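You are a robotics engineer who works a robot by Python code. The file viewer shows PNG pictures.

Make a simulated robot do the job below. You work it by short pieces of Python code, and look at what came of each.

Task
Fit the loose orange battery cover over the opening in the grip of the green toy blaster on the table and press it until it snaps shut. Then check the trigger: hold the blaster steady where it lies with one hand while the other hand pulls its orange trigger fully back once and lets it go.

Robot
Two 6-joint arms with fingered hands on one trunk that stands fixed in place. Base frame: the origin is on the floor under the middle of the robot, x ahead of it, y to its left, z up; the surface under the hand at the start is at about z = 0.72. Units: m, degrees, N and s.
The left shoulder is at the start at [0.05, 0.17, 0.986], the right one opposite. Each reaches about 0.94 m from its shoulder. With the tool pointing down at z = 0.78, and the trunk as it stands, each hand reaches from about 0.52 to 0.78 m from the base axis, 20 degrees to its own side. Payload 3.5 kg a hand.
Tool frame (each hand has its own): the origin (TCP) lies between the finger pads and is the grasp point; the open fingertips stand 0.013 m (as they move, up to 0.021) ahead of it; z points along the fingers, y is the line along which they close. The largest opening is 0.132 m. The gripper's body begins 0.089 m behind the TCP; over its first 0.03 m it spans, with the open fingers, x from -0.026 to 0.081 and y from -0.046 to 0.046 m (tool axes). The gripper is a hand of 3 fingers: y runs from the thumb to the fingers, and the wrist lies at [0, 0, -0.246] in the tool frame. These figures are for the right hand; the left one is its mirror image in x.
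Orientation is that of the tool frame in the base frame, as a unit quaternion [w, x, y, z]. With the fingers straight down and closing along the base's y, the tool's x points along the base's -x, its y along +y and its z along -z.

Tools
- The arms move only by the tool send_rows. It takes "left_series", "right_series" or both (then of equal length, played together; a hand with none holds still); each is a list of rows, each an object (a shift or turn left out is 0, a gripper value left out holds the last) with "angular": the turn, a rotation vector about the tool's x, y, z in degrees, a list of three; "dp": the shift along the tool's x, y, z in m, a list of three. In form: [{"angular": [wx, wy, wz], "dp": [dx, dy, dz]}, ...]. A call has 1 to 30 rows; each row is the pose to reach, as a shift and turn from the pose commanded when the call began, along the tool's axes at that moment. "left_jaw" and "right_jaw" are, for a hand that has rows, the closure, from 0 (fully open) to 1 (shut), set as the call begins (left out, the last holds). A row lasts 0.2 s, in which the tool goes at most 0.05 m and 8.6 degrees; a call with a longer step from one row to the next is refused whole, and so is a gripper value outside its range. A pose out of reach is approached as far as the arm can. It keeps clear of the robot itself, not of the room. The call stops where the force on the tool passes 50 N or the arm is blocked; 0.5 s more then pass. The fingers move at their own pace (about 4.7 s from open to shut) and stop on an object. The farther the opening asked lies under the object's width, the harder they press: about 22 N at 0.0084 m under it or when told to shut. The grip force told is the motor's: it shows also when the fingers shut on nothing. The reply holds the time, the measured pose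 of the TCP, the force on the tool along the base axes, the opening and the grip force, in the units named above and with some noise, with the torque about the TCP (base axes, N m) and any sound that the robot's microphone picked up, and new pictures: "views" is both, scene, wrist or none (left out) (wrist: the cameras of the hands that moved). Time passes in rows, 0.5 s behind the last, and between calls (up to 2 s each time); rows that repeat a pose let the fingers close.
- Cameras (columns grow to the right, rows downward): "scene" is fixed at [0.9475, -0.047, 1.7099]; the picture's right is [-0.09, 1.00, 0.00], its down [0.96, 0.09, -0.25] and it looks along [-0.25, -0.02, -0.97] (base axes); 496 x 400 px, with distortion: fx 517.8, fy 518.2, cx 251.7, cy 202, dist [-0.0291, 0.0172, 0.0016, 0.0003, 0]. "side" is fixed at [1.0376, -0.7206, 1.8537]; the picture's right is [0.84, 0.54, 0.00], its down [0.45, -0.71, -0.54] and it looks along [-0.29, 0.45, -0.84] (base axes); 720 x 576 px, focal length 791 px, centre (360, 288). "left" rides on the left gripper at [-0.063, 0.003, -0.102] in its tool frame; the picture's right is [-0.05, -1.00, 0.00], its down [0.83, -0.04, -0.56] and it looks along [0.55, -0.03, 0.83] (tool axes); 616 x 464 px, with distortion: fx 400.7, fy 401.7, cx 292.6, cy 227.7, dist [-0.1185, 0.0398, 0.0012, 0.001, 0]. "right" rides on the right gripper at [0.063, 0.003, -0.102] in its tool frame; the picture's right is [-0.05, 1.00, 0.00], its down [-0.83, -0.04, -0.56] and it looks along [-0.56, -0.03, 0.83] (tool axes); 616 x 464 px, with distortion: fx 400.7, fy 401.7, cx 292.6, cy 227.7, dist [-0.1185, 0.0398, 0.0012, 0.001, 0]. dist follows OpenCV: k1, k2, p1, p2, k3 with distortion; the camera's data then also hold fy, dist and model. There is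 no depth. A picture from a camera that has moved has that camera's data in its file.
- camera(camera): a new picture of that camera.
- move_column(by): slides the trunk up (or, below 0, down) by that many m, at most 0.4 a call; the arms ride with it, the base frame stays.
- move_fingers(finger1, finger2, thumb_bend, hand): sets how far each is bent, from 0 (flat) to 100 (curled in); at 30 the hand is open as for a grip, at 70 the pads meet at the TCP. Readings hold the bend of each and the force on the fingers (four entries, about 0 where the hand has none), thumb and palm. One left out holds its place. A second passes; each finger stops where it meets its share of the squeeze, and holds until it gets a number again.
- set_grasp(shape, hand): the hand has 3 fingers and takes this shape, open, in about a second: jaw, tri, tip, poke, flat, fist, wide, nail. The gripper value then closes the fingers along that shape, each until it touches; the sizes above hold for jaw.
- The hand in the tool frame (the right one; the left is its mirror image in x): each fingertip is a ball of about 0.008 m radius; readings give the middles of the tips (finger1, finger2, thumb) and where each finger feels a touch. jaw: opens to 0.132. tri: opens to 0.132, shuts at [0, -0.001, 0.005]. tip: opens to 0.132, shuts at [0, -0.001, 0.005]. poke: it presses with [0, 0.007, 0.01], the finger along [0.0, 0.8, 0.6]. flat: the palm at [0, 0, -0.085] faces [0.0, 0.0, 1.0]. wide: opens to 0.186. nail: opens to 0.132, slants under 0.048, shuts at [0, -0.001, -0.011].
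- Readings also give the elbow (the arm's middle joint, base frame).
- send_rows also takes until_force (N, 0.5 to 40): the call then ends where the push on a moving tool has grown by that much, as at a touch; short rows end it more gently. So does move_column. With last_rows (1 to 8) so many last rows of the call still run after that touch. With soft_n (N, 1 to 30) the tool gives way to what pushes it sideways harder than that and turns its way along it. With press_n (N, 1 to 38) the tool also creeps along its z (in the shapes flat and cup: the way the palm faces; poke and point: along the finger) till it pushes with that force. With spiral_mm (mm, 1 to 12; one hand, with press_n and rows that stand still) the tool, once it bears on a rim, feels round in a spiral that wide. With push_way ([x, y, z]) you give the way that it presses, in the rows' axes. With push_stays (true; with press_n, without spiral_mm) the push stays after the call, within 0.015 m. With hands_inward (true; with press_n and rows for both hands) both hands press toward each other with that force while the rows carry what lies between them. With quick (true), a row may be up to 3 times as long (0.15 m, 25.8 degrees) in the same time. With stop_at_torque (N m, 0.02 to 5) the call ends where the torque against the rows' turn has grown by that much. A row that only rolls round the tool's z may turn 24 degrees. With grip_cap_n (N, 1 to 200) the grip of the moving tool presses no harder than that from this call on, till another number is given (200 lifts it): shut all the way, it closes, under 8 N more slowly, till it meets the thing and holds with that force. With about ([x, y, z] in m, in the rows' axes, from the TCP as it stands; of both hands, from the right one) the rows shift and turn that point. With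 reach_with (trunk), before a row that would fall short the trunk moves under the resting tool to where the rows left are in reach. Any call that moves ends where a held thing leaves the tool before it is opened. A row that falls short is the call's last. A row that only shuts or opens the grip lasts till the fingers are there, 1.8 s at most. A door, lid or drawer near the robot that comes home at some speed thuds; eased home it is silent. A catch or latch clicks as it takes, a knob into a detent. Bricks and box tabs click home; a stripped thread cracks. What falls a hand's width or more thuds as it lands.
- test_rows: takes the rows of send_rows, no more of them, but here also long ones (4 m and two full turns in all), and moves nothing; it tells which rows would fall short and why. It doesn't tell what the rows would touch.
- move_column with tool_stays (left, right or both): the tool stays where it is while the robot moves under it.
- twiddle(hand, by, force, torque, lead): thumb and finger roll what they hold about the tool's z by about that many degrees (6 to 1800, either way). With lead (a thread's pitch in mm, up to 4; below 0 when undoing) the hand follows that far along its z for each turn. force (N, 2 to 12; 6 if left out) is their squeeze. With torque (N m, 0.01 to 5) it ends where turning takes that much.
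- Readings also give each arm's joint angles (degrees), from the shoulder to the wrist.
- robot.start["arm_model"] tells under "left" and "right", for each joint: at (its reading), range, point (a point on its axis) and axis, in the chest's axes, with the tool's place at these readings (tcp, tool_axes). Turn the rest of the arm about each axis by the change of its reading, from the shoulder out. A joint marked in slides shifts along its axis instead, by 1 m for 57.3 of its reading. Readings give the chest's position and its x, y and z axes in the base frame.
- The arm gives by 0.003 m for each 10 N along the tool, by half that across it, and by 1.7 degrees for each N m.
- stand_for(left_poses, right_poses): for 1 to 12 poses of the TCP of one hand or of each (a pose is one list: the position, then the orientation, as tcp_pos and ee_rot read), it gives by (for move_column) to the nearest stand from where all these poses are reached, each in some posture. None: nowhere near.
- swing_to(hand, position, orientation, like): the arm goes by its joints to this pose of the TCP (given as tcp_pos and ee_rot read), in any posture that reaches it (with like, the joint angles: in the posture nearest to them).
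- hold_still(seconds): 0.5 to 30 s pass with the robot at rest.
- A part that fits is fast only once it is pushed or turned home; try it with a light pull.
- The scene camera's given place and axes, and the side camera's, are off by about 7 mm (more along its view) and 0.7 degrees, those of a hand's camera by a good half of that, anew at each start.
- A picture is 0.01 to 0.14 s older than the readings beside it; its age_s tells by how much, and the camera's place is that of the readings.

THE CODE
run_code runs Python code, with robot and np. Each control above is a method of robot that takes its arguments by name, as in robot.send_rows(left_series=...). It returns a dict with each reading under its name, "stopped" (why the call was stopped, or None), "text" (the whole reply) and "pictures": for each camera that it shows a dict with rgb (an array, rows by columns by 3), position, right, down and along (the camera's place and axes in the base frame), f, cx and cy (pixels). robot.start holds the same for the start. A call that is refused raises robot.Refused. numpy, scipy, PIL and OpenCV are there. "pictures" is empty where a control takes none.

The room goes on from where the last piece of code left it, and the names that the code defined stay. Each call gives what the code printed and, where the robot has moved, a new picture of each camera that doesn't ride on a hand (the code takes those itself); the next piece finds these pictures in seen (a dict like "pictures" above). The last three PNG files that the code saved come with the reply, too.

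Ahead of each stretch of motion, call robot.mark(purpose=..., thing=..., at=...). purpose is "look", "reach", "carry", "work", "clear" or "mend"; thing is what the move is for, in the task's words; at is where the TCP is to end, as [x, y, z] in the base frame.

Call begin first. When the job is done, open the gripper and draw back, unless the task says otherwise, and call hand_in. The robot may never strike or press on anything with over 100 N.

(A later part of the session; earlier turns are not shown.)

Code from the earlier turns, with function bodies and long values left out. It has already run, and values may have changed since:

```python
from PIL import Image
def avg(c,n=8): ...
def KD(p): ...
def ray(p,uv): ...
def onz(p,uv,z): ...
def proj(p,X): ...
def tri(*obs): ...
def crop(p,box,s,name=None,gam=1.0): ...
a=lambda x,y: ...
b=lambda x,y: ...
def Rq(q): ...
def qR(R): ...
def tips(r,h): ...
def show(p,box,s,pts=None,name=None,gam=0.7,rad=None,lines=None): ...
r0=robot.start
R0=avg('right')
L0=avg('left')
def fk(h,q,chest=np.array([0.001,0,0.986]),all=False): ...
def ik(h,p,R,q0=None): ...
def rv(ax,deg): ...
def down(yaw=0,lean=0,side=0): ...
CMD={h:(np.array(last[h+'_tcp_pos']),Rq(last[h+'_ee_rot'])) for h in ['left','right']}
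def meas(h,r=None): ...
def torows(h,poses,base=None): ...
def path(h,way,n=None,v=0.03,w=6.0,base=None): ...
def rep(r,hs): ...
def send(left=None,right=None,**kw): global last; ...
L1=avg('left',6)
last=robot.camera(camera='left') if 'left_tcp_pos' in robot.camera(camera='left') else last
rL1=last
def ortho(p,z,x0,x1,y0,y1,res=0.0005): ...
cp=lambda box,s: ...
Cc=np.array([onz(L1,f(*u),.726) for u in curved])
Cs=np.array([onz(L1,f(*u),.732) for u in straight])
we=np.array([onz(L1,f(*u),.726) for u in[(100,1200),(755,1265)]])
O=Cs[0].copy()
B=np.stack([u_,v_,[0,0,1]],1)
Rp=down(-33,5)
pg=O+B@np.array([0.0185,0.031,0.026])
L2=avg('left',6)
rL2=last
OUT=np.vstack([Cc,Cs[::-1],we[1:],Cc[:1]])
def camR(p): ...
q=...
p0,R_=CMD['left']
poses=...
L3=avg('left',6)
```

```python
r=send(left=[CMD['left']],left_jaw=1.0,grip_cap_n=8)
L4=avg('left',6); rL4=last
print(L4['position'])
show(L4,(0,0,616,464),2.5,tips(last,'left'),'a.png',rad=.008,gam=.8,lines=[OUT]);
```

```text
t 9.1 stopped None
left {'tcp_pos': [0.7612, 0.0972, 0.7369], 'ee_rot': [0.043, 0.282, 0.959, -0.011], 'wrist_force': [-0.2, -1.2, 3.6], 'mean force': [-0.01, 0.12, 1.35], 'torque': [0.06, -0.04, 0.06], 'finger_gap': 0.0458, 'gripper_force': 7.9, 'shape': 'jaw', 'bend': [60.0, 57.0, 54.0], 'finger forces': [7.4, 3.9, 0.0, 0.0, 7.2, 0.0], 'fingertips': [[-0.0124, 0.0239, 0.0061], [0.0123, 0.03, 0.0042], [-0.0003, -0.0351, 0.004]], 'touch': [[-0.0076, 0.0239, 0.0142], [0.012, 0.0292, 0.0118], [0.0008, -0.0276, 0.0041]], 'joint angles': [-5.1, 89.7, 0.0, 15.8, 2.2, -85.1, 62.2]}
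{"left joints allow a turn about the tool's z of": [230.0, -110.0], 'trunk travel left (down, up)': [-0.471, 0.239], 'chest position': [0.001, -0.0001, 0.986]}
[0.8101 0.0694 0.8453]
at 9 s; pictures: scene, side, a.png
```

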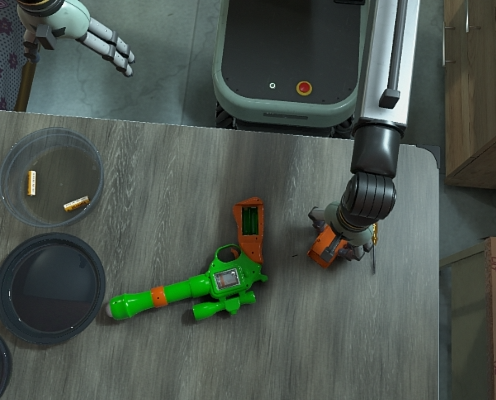

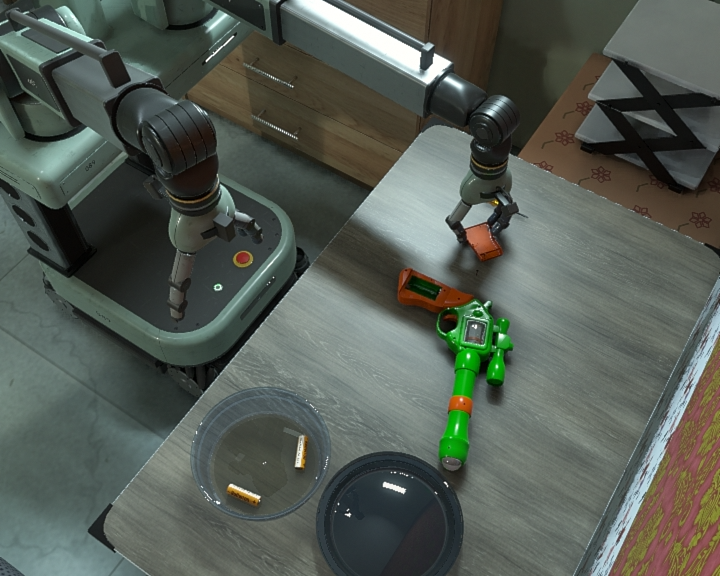

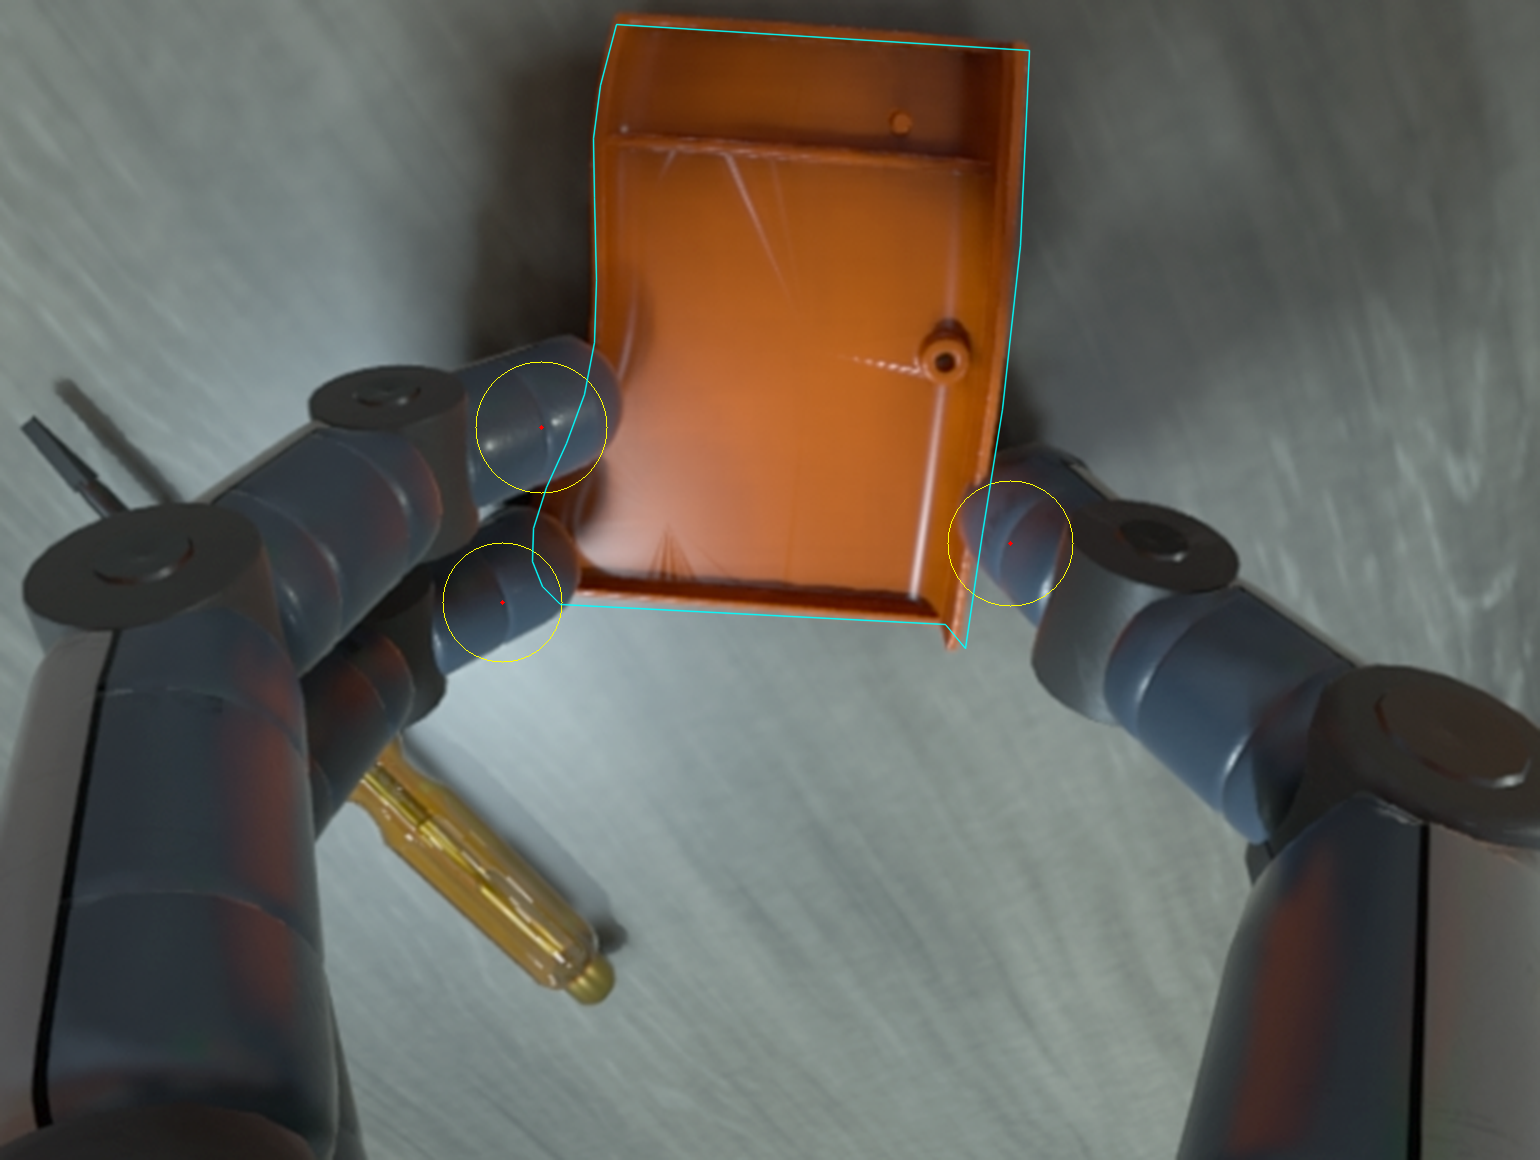

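```python
robot.mark(purpose='carry',thing='orange battery cover',at=[0.68,0.0,0.88])
p0,R_=CMD['left']
r=send(left=[(p0+np.array([-d*0.1,0,d]),R_) for d in(.004,.009,.016,.024)])
L5=avg('left',6); rL5=last
print(L5['position'])
show(L5,(0,0,616,464),2.5,tips(last,'left'),'a.png',rad=.008,gam=.8);
D=avg('side',4);crop(D,(430,180,530,280),9,'b.png',.8);
```

```text
t 10.5 stopped None
left {'tcp_pos': [0.7611, 0.0967, 0.7615], 'ee_rot': [0.042, 0.282, 0.959, -0.012], 'wrist_force': [-0.3, 0.5, 0.7], 'torque': [-0.01, 0.04, -0.03], 'finger_gap': 0.0444, 'gripper_force': 7.9, 'shape': 'jaw', 'bend': [60.0, 56.0, 54.0], 'finger forces': [9.1, 2.4, 0.0, 0.1, 6.7, 0.0], 'fingertips': [[-0.0115, 0.0246, 0.0058], [0.0119, 0.0291, 0.0048], [-0.0002, -0.034, 0.0042]], 'touch': [[-0.0079, 0.0242, 0.014], [0.0096, 0.03, 0.0132], [0.0, -0.0277, 0.0044]], 'joint angles': [-5.0, 91.7, 0.0, 15.7, 2.3, -87.1, 62.2]}
{"left joints allow a turn about the tool's z of": [230.0, -110.0], 'trunk travel left (down, up)': [-0.471, 0.239], 'chest position': [0.0013, -0.0001, 0.986]}
[0.8086 0.07   0.8669]
at 11 s; pictures: scene, side, a.png, b.png
```

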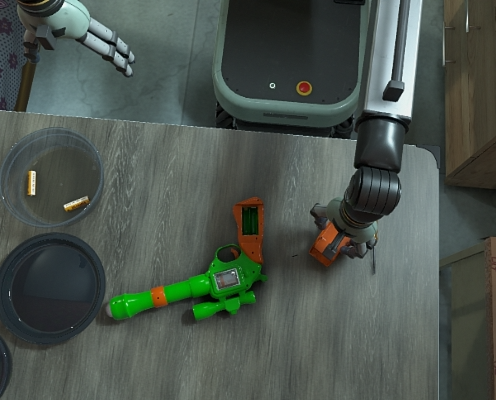

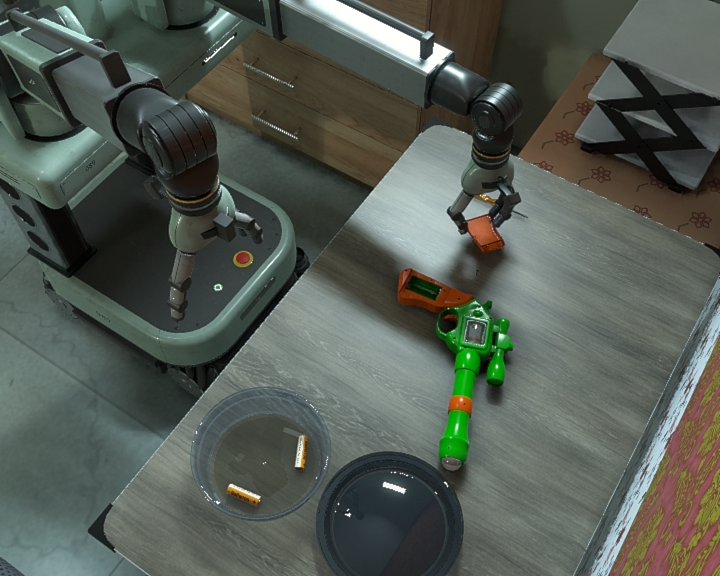

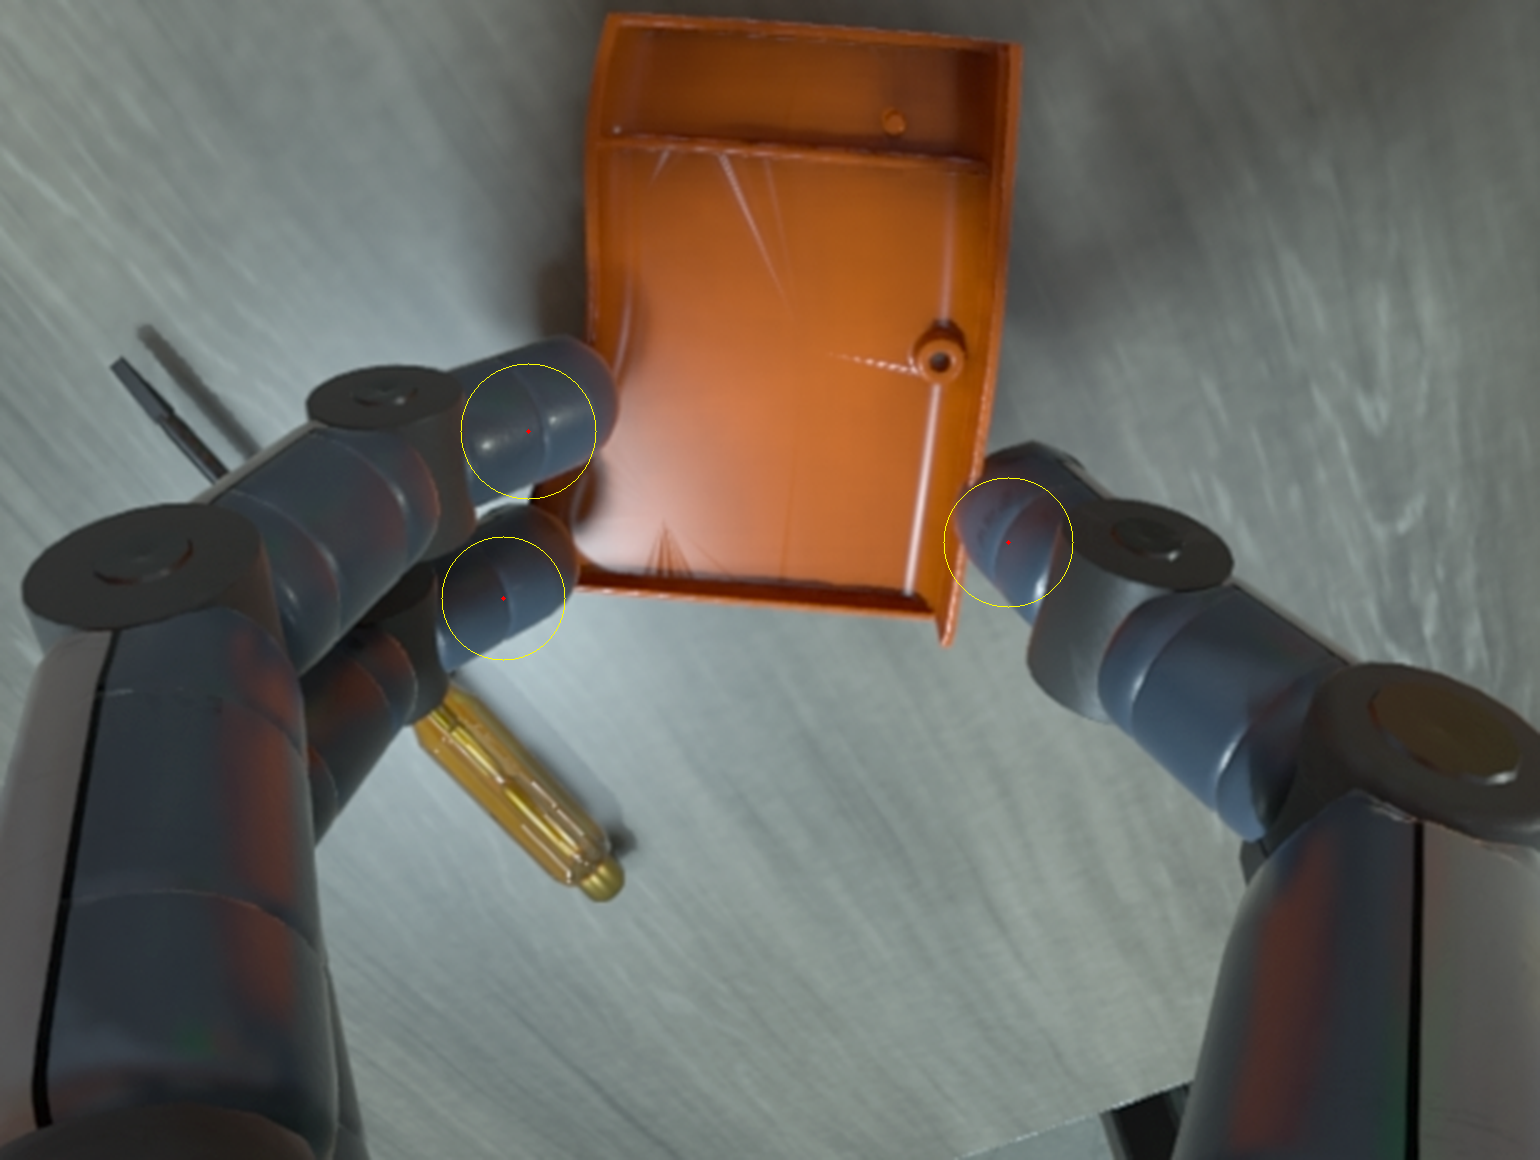

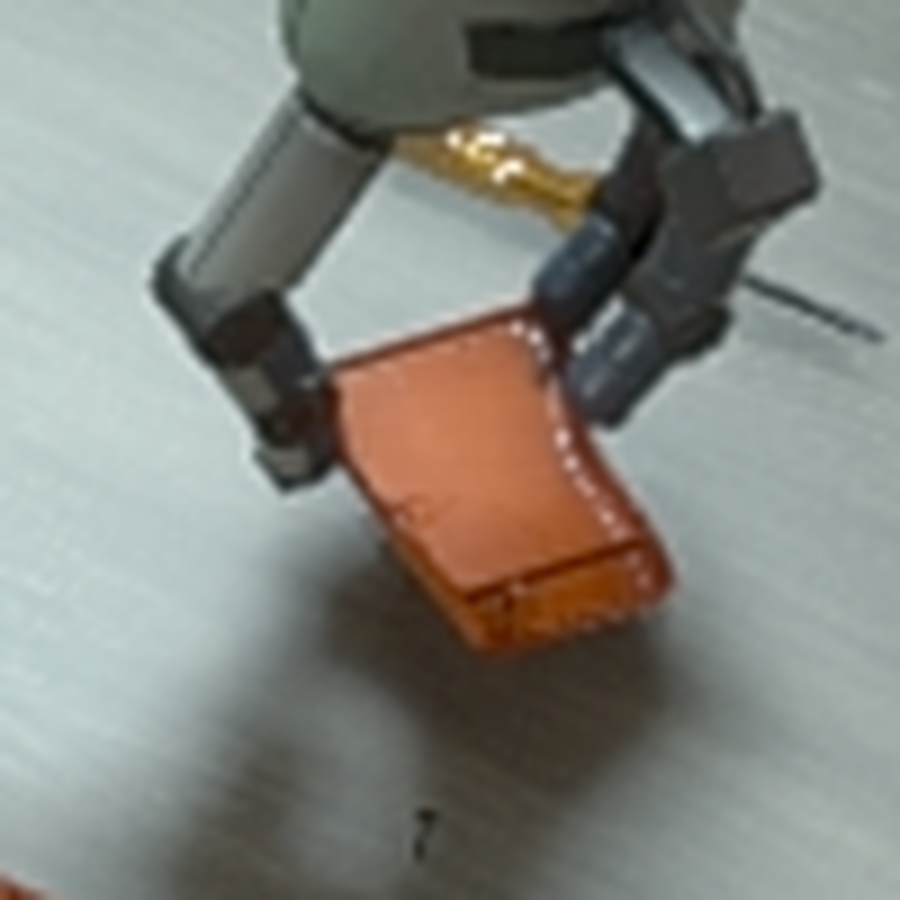

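```python
RL=rv([1,0,0],-90)@down(0,5); pL=np.array([0.68,0.055,0.85])
pl=path('left',[(pL,RL)],n=20)
pr=path('right',[([0.65,-0.235,0.915],down(0,4,5)),([0.71,-0.105,0.855],rv([1,0,0],22)@down(0,5))],n=20)
t=robot.test_rows(left_series=torows('left',pl),right_series=torows('right',pr));print(t['text'])
if 'short' not in t['text']:
    robot.mark(purpose='carry',thing='orange battery cover',at=list(map(float,pL)))
    r=send(left=pl,right=pr,right_jaw=0.44)
    L6=avg('left',4); R1=avg('right',8); rR1=last
    show(L6,(0,0,616,464),1.5,tips(last,'left'),'a.png',rad=.008,gam=.8);
    show(R1,(0,0,616,464),2.5,tips(last,'right'),'b.png',rad=.008,gam=.8);
```

```text
every row is in reach
left fingertips at the last pose, as now bent (base frame): [[0.693, 0.051, 0.826], [0.669, 0.05, 0.821], [0.681, 0.052, 0.885]]
right fingertips at the last pose, as now bent (base frame): [[0.698, -0.034, 0.878], [0.722, -0.035, 0.88], [0.71, -0.174, 0.824]]
t 15.7 stopped None
left {'tcp_pos': [0.6805, 0.0572, 0.8517], 'ee_rot': [0.027, -0.029, 0.707, -0.706], 'wrist_force': [0.0, 0.3, -0.4], 'torque': [-0.01, -0.03, 0.02], 'finger_gap': 0.0444, 'gripper_force': 7.5, 'shape': 'jaw', 'bend': [60.0, 56.0, 55.0], 'finger forces': [9.2, 2.9, 0.0, 0.0, 6.6, 0.0], 'fingertips': [[-0.0115, 0.0246, 0.0058], [0.0114, 0.0309, 0.0054], [-0.0002, -0.034, 0.0042]], 'touch': [[-0.0077, 0.0238, 0.0153], [0.0097, 0.0298, 0.0132], [0.0001, -0.0276, 0.004]], 'joint angles': [12.2, 77.9, 0.0, 12.6, 88.3, -97.3, 78.0]}
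right {'tcp_pos': [0.7105, -0.1052, 0.8576], 'ee_rot': [0.045, 0.007, 0.981, 0.189], 'wrist_force': [0.0, 0.7, 1.0], 'torque': [0.01, 0.0, 0.01], 'finger_gap': 0.0744, 'gripper_force': 0.0, 'shape': 'jaw', 'bend': [48.0, 48.0, 47.0], 'finger forces': [0.1, 0.0, 0.0, 0.0, 0.1, 0.0], 'fingertips': [[0.0126, 0.0434, 0.0054], [-0.0119, 0.0439, 0.0052], [-0.0001, -0.0464, 0.0036]], 'joint angles': [2.4, 98.9, 0.0, 12.9, 21.9, -93.9, -89.1]}
{"left joints allow a turn about the tool's z of": [250.0, -90.0], "right joints allow a turn about the tool's z of": [260.0, -80.0], 'trunk travel left (down, up)': [-0.471, 0.239], 'chest position': [0.0013, 0.0003, 0.986]}
at 16 s; pictures: scene, side, a.png, b.png
```

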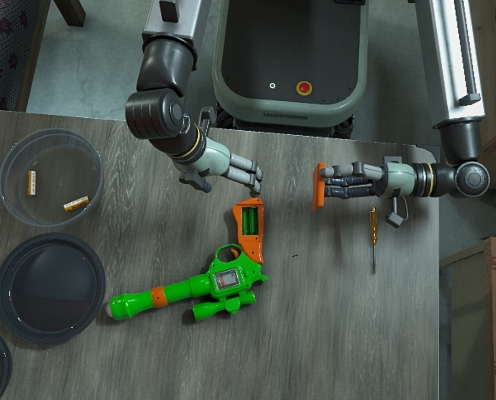

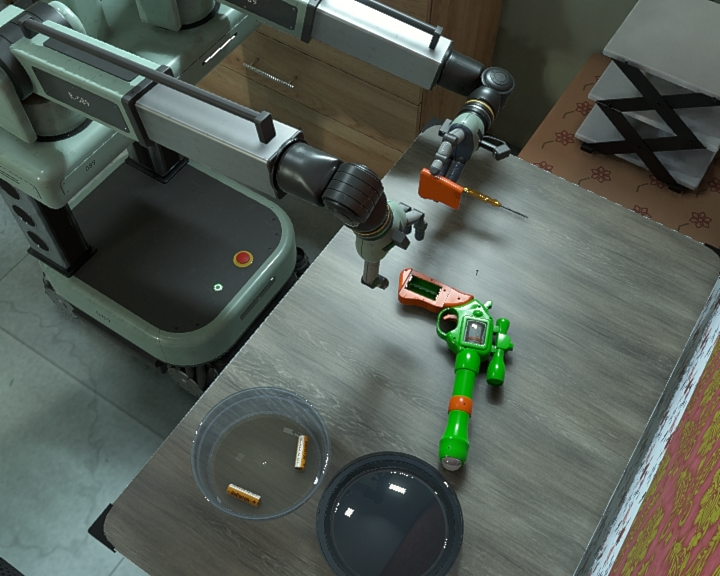

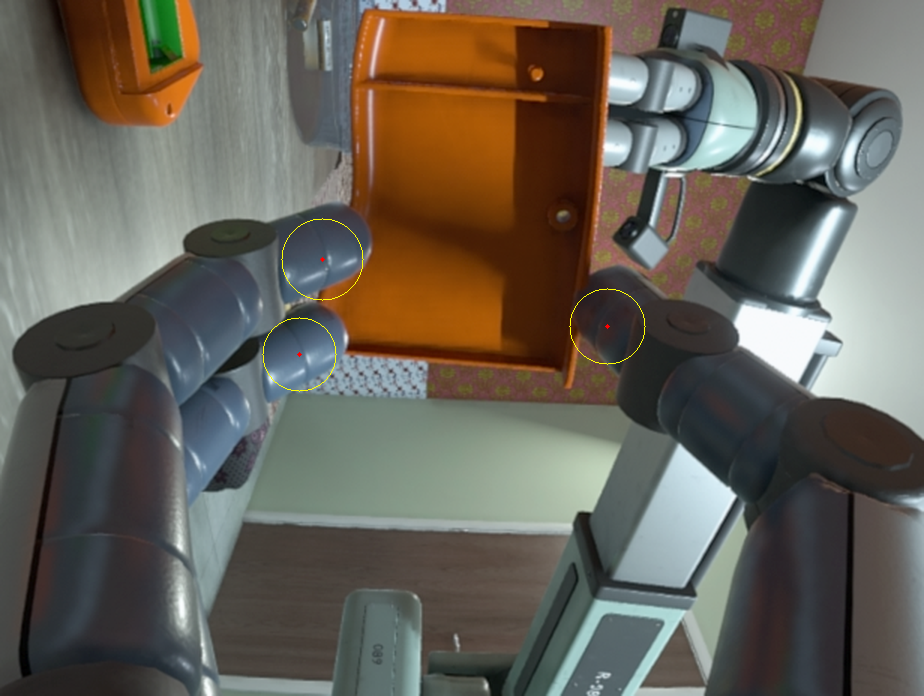

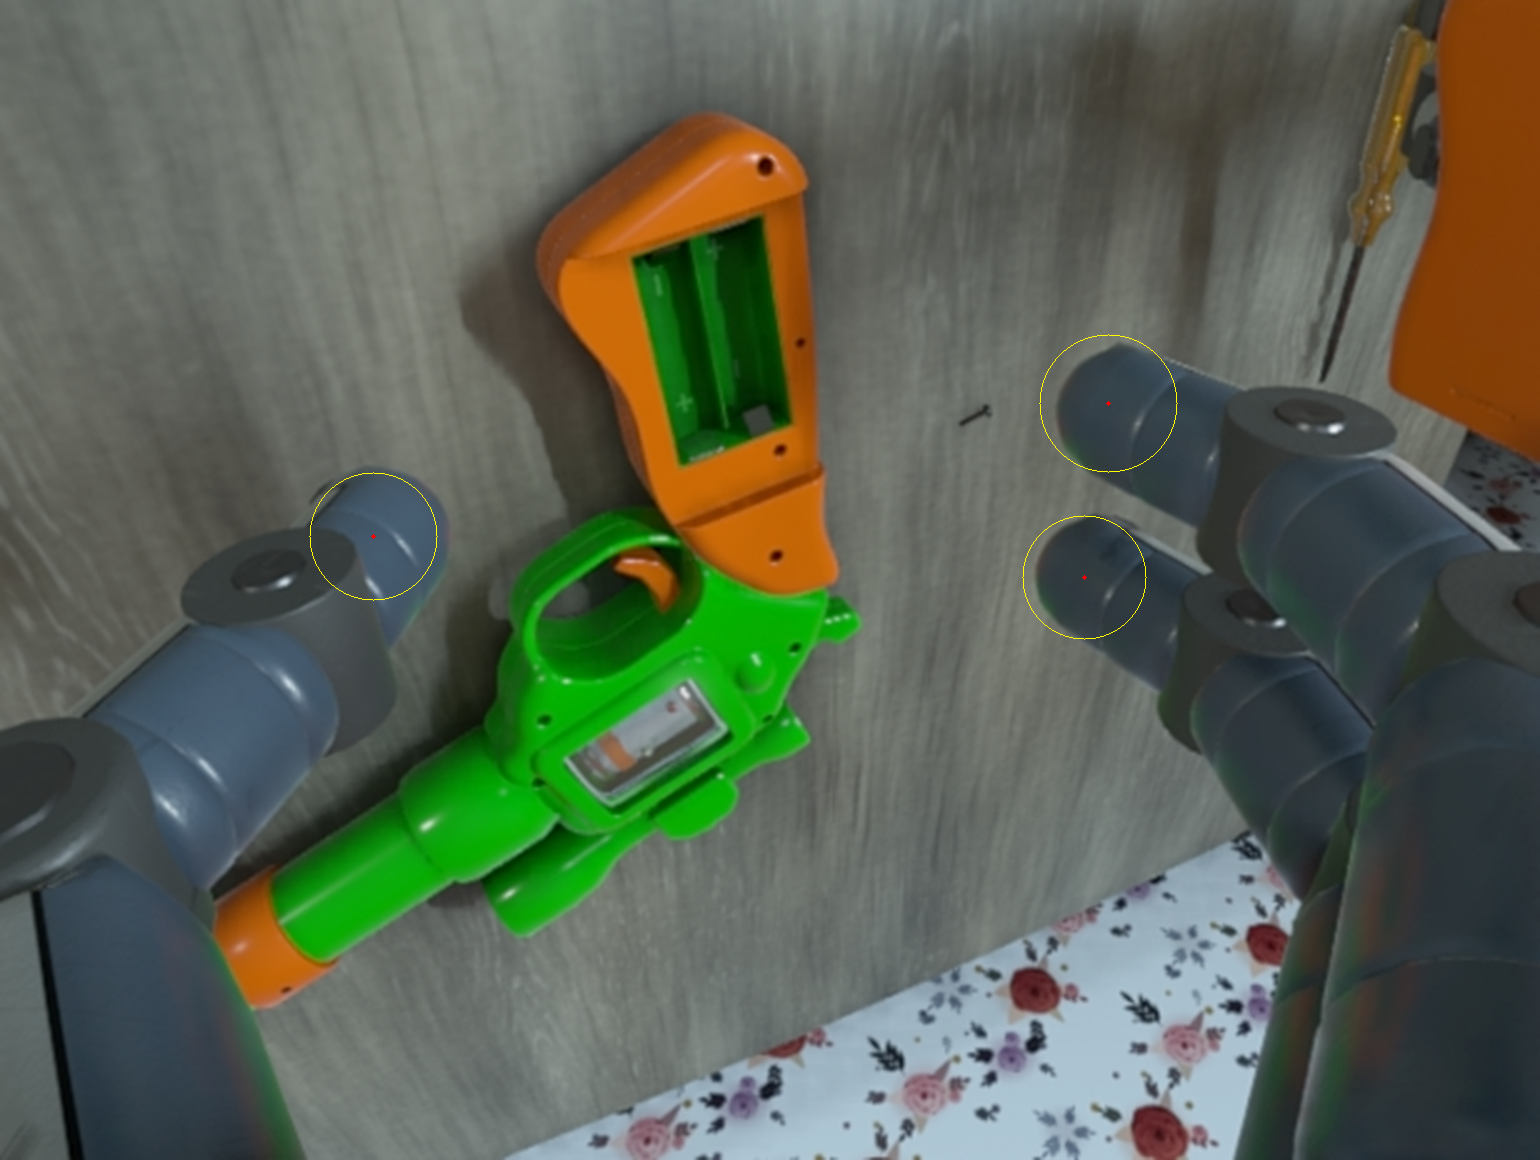

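```python
S2=avg('scene',6);D2=avg('side',6)
def ortho_(R): U,_,V=np.linalg.svd(R); return U@V
def Tm(p,R): T=np.eye(4);T[:3,:3]=ortho_(R);T[:3,3]=p;return T
def Tc(p): return Tm(p['position'],camR(p))
def ap(T,X): return np.asarray(X)@T[:3,:3].T+T[:3,3]
inv=np.linalg.inv
Tcov=Tc(L6)@inv(Tc(L4))@Tm(O+B@[0.0005,0.0012,-0.0003],B)
OUTc=(OUT-O)@B
print(Tcov)
Bc=Tcov[:3,:3]
RR=Bc@np.diag([-1.,-1,1])@rv([0,1,0],-6)
print(RR)
pG=ap(Tcov,[0.0535,0.0265,0.0005]); print(pG)
pPre=pG-Bc[:,2]*0.04
pr=path('right',[(pPre,RR)],n=13)
t=robot.test_rows(right_series=torows('right',pr));print(t['text'])
if 'short' not in t['text']:
    robot.mark(purpose='reach',thing='orange battery cover',at=list(map(float,pG)))
    r=send(right=pr)
    L7=avg('left',6); R2=avg('right',8); rR2=last;S3=avg('scene',6);D3=avg('side',6)
    TP=np.vstack([tips(last,'left'),tips(last,'right')])
    show(L7,(0,0,616,464),2,TP,'a.png',rad=.008,gam=.8,lines=[ap(Tcov,OUTc)]);
    show(R2,(0,0,616,464),2.5,TP,'b.png',rad=.008,gam=.8,lines=[ap(Tcov,OUTc)]);
    show(S3,(250,140,370,230),10,TP,'c.png',rad=.008,gam=.8,lines=[ap(Tcov,OUTc)]);
```

```text
[[ 1.     -0.0034  0.0091  0.6639]
 [-0.0091 -0.0008  1.      0.0378]
 [-0.0034 -1.     -0.0009  0.882 ]
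 [ 0.      0.      0.      1.    ]]
[[-0.9935  0.0034  0.1136]
 [ 0.1136  0.0008  0.9935]
 [ 0.0033  1.     -0.0012]]
[0.7174 0.0378 0.8553]
every row is in reach
right fingertips at the last pose, as now bent (base frame): [[0.706, 0.004, 0.9], [0.73, 0.001, 0.9], [0.717, 0.001, 0.81]]
t 18.8 stopped None
right {'tcp_pos': [0.7167, -0.0034, 0.8538], 'ee_rot': [0.039, 0.042, 0.708, 0.704], 'wrist_force': [0.0, 0.4, 0.2], 'torque': [0.01, 0.0, 0.05], 'finger_gap': 0.0744, 'gripper_force': 0.1, 'shape': 'jaw', 'bend': [48.0, 48.0, 47.0], 'finger forces': [0.0, 0.0, 0.0, 0.0, 0.0, 0.0], 'fingertips': [[0.0119, 0.0445, 0.0047], [-0.0122, 0.0454, 0.0049], [-0.0001, -0.0464, 0.0036]], 'joint angles': [6.9, 78.6, 0.0, 13.5, 89.6, -90.1, -101.3]}
{"right joints allow a turn about the tool's z of": [270.0, -70.0], 'trunk travel left (down, up)': [-0.471, 0.239], 'chest position': [0.0013, 0.0002, 0.986]}
at 19 s; pictures: scene, side, a.png, b.png, c.png
```

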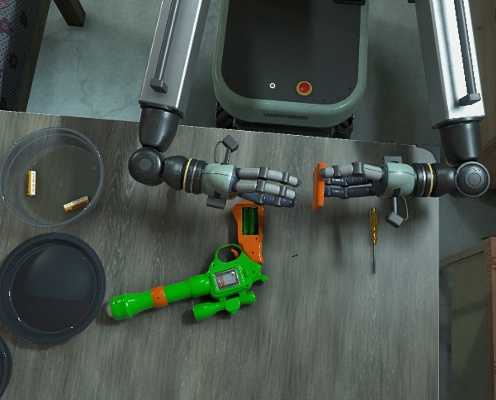

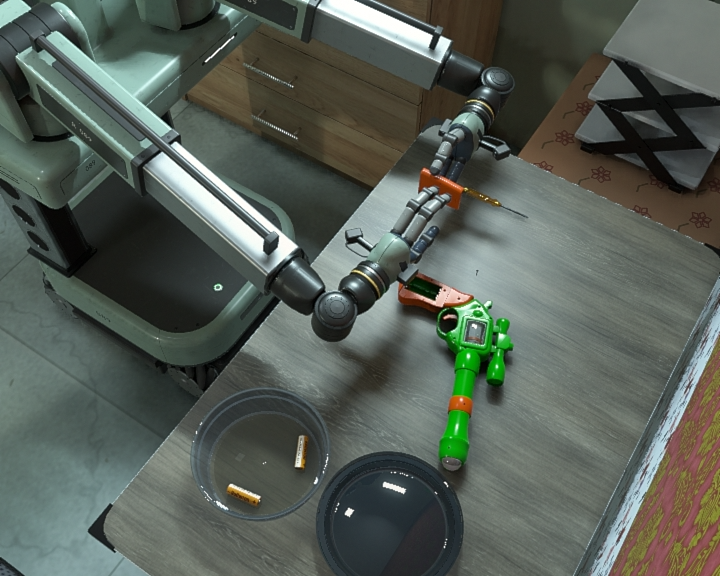

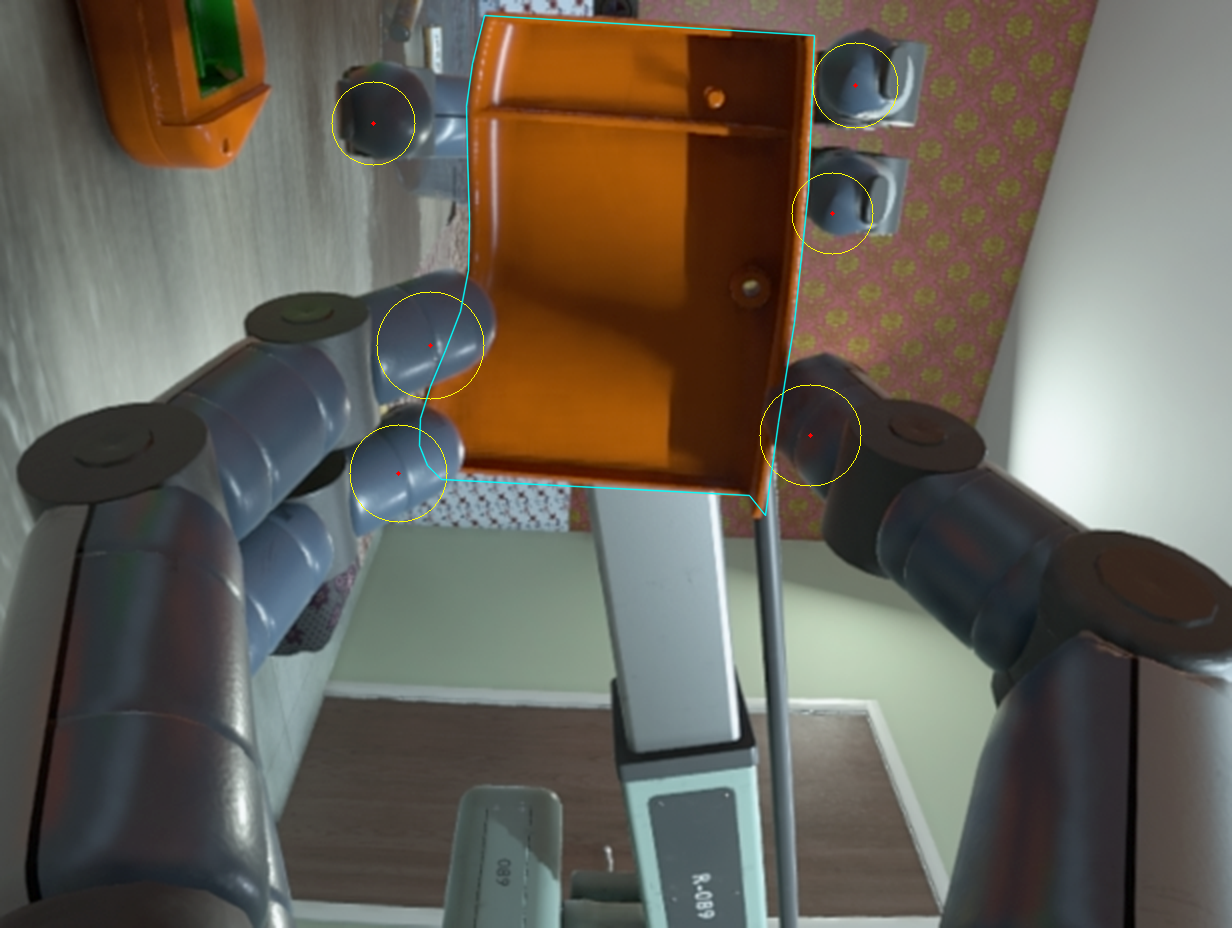

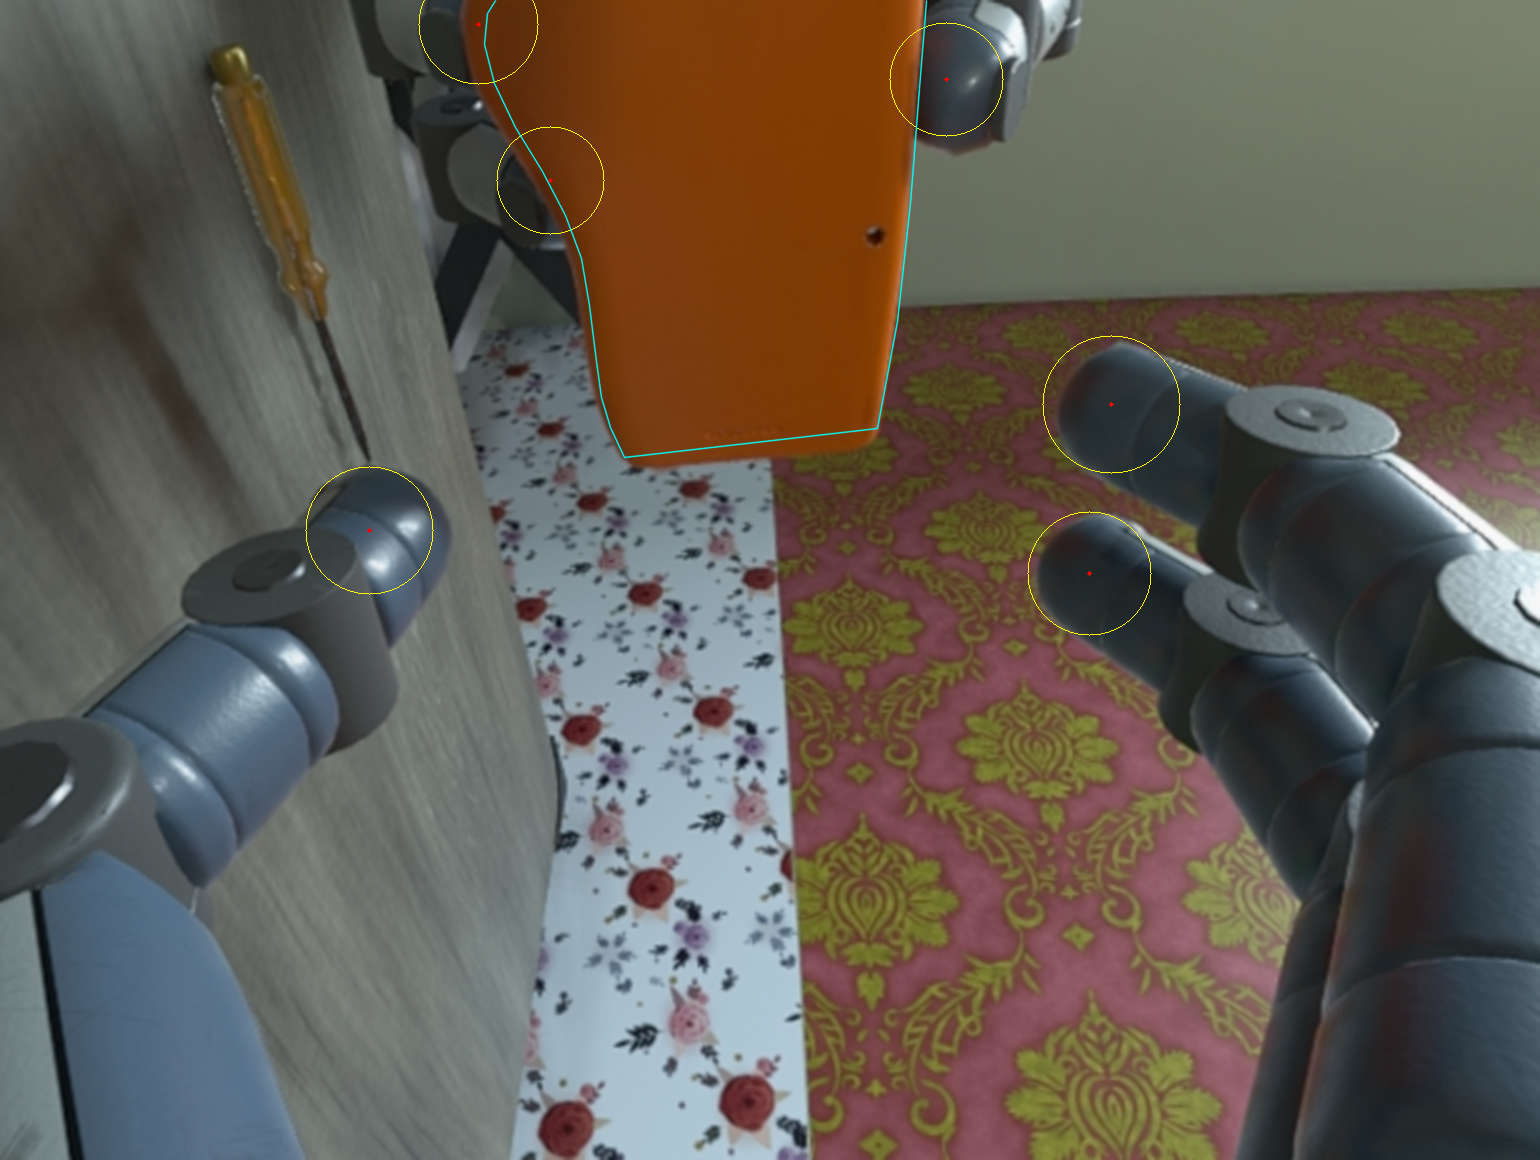

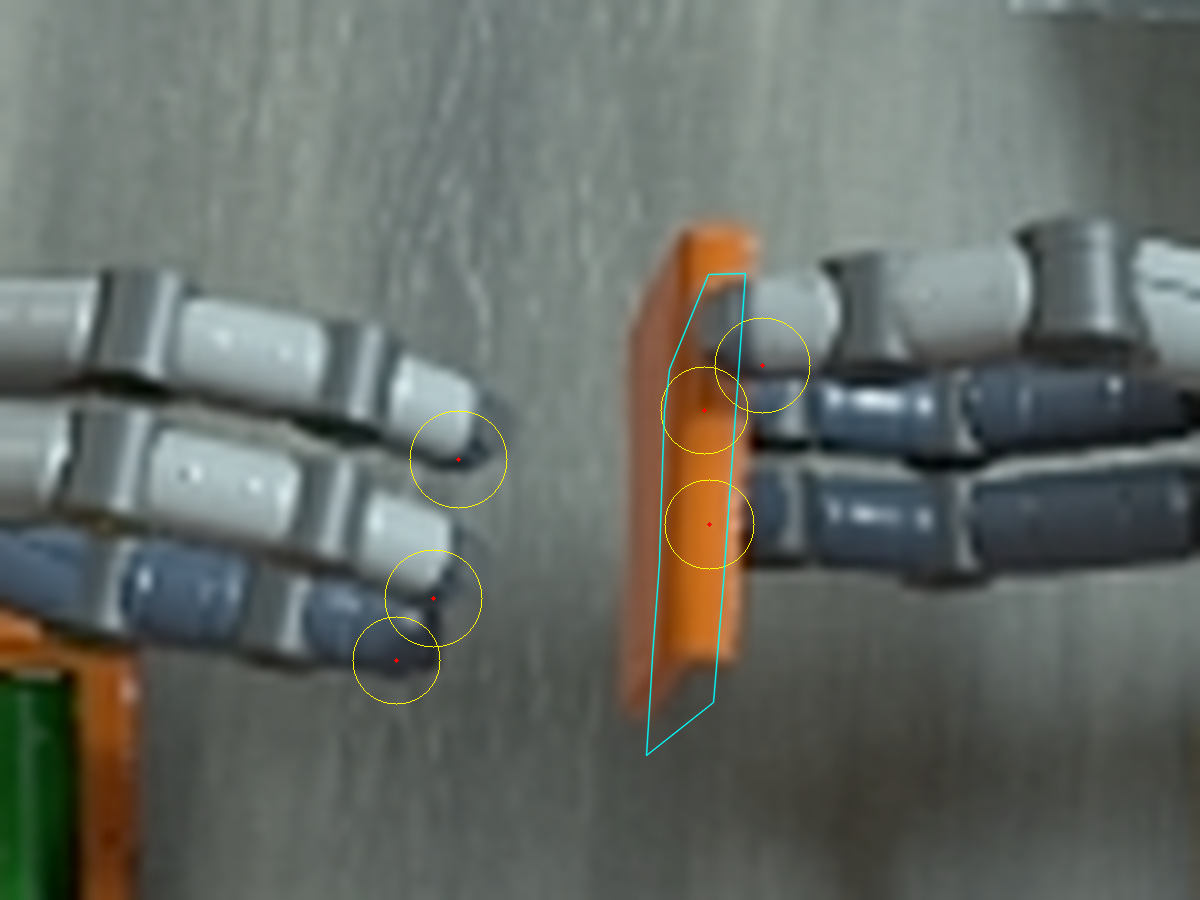

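```python
pG=ap(Tcov,[0.053,0.0262,0.0017])
r=send(right=path('right',[(pG,RR)],n=5))
L8=avg('left',6); R3=avg('right',8); rR3=last;S4=avg('scene',6);D4=avg('side',6)
TP=np.vstack([tips(last,'left'),tips(last,'right')])
print(ap(inv(Tcov),TP)*1000)
show(L8,(0,0,616,464),2,TP,'a.png',rad=.008,gam=.8,lines=[ap(Tcov,OUTc)]);
show(R3,(0,0,616,464),2.5,TP,'b.png',rad=.008,gam=.8,lines=[ap(Tcov,OUTc)]);
Image.fromarray(np.hstack([crop(S4,(280,150,360,220),11,None,.8),crop(D4,(400,150,480,220),11,None,.8)])).save('c.png')
```

```text
t 20.2 stopped None
right {'tcp_pos': [0.7177, 0.0376, 0.8558], 'ee_rot': [0.04, 0.043, 0.708, 0.704], 'wrist_force': [0.5, -0.3, -0.1], 'torque': [0.01, -0.02, -0.02], 'finger_gap': 0.0744, 'gripper_force': 0.1, 'shape': 'jaw', 'bend': [48.0, 48.0, 47.0], 'finger forces': [0.0, 0.0, 0.1, 0.1, 0.1, 0.2], 'fingertips': [[0.0119, 0.0445, 0.0047], [-0.0122, 0.0454, 0.0049], [-0.0001, -0.0464, 0.0036]], 'joint angles': [3.3, 78.7, 0.0, 13.3, 90.3, -86.6, -101.2]}
{"right joints allow a turn about the tool's z of": [270.0, -70.0], 'trunk travel left (down, up)': [-0.471, 0.239], 'chest position': [0.0013, 0.0003, 0.986]}
[[ 28.463   54.835   14.8823]
 [  5.6202  61.15    13.2744]
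 [ 17.0362  -3.7604  15.3534]
 [ 42.5739 -18.4643   6.4902]
 [ 66.5553 -19.3485   4.0871]
 [ 54.2832  72.4369   3.6841]]
at 20 s; pictures: scene, side, a.png, b.png, c.png
```

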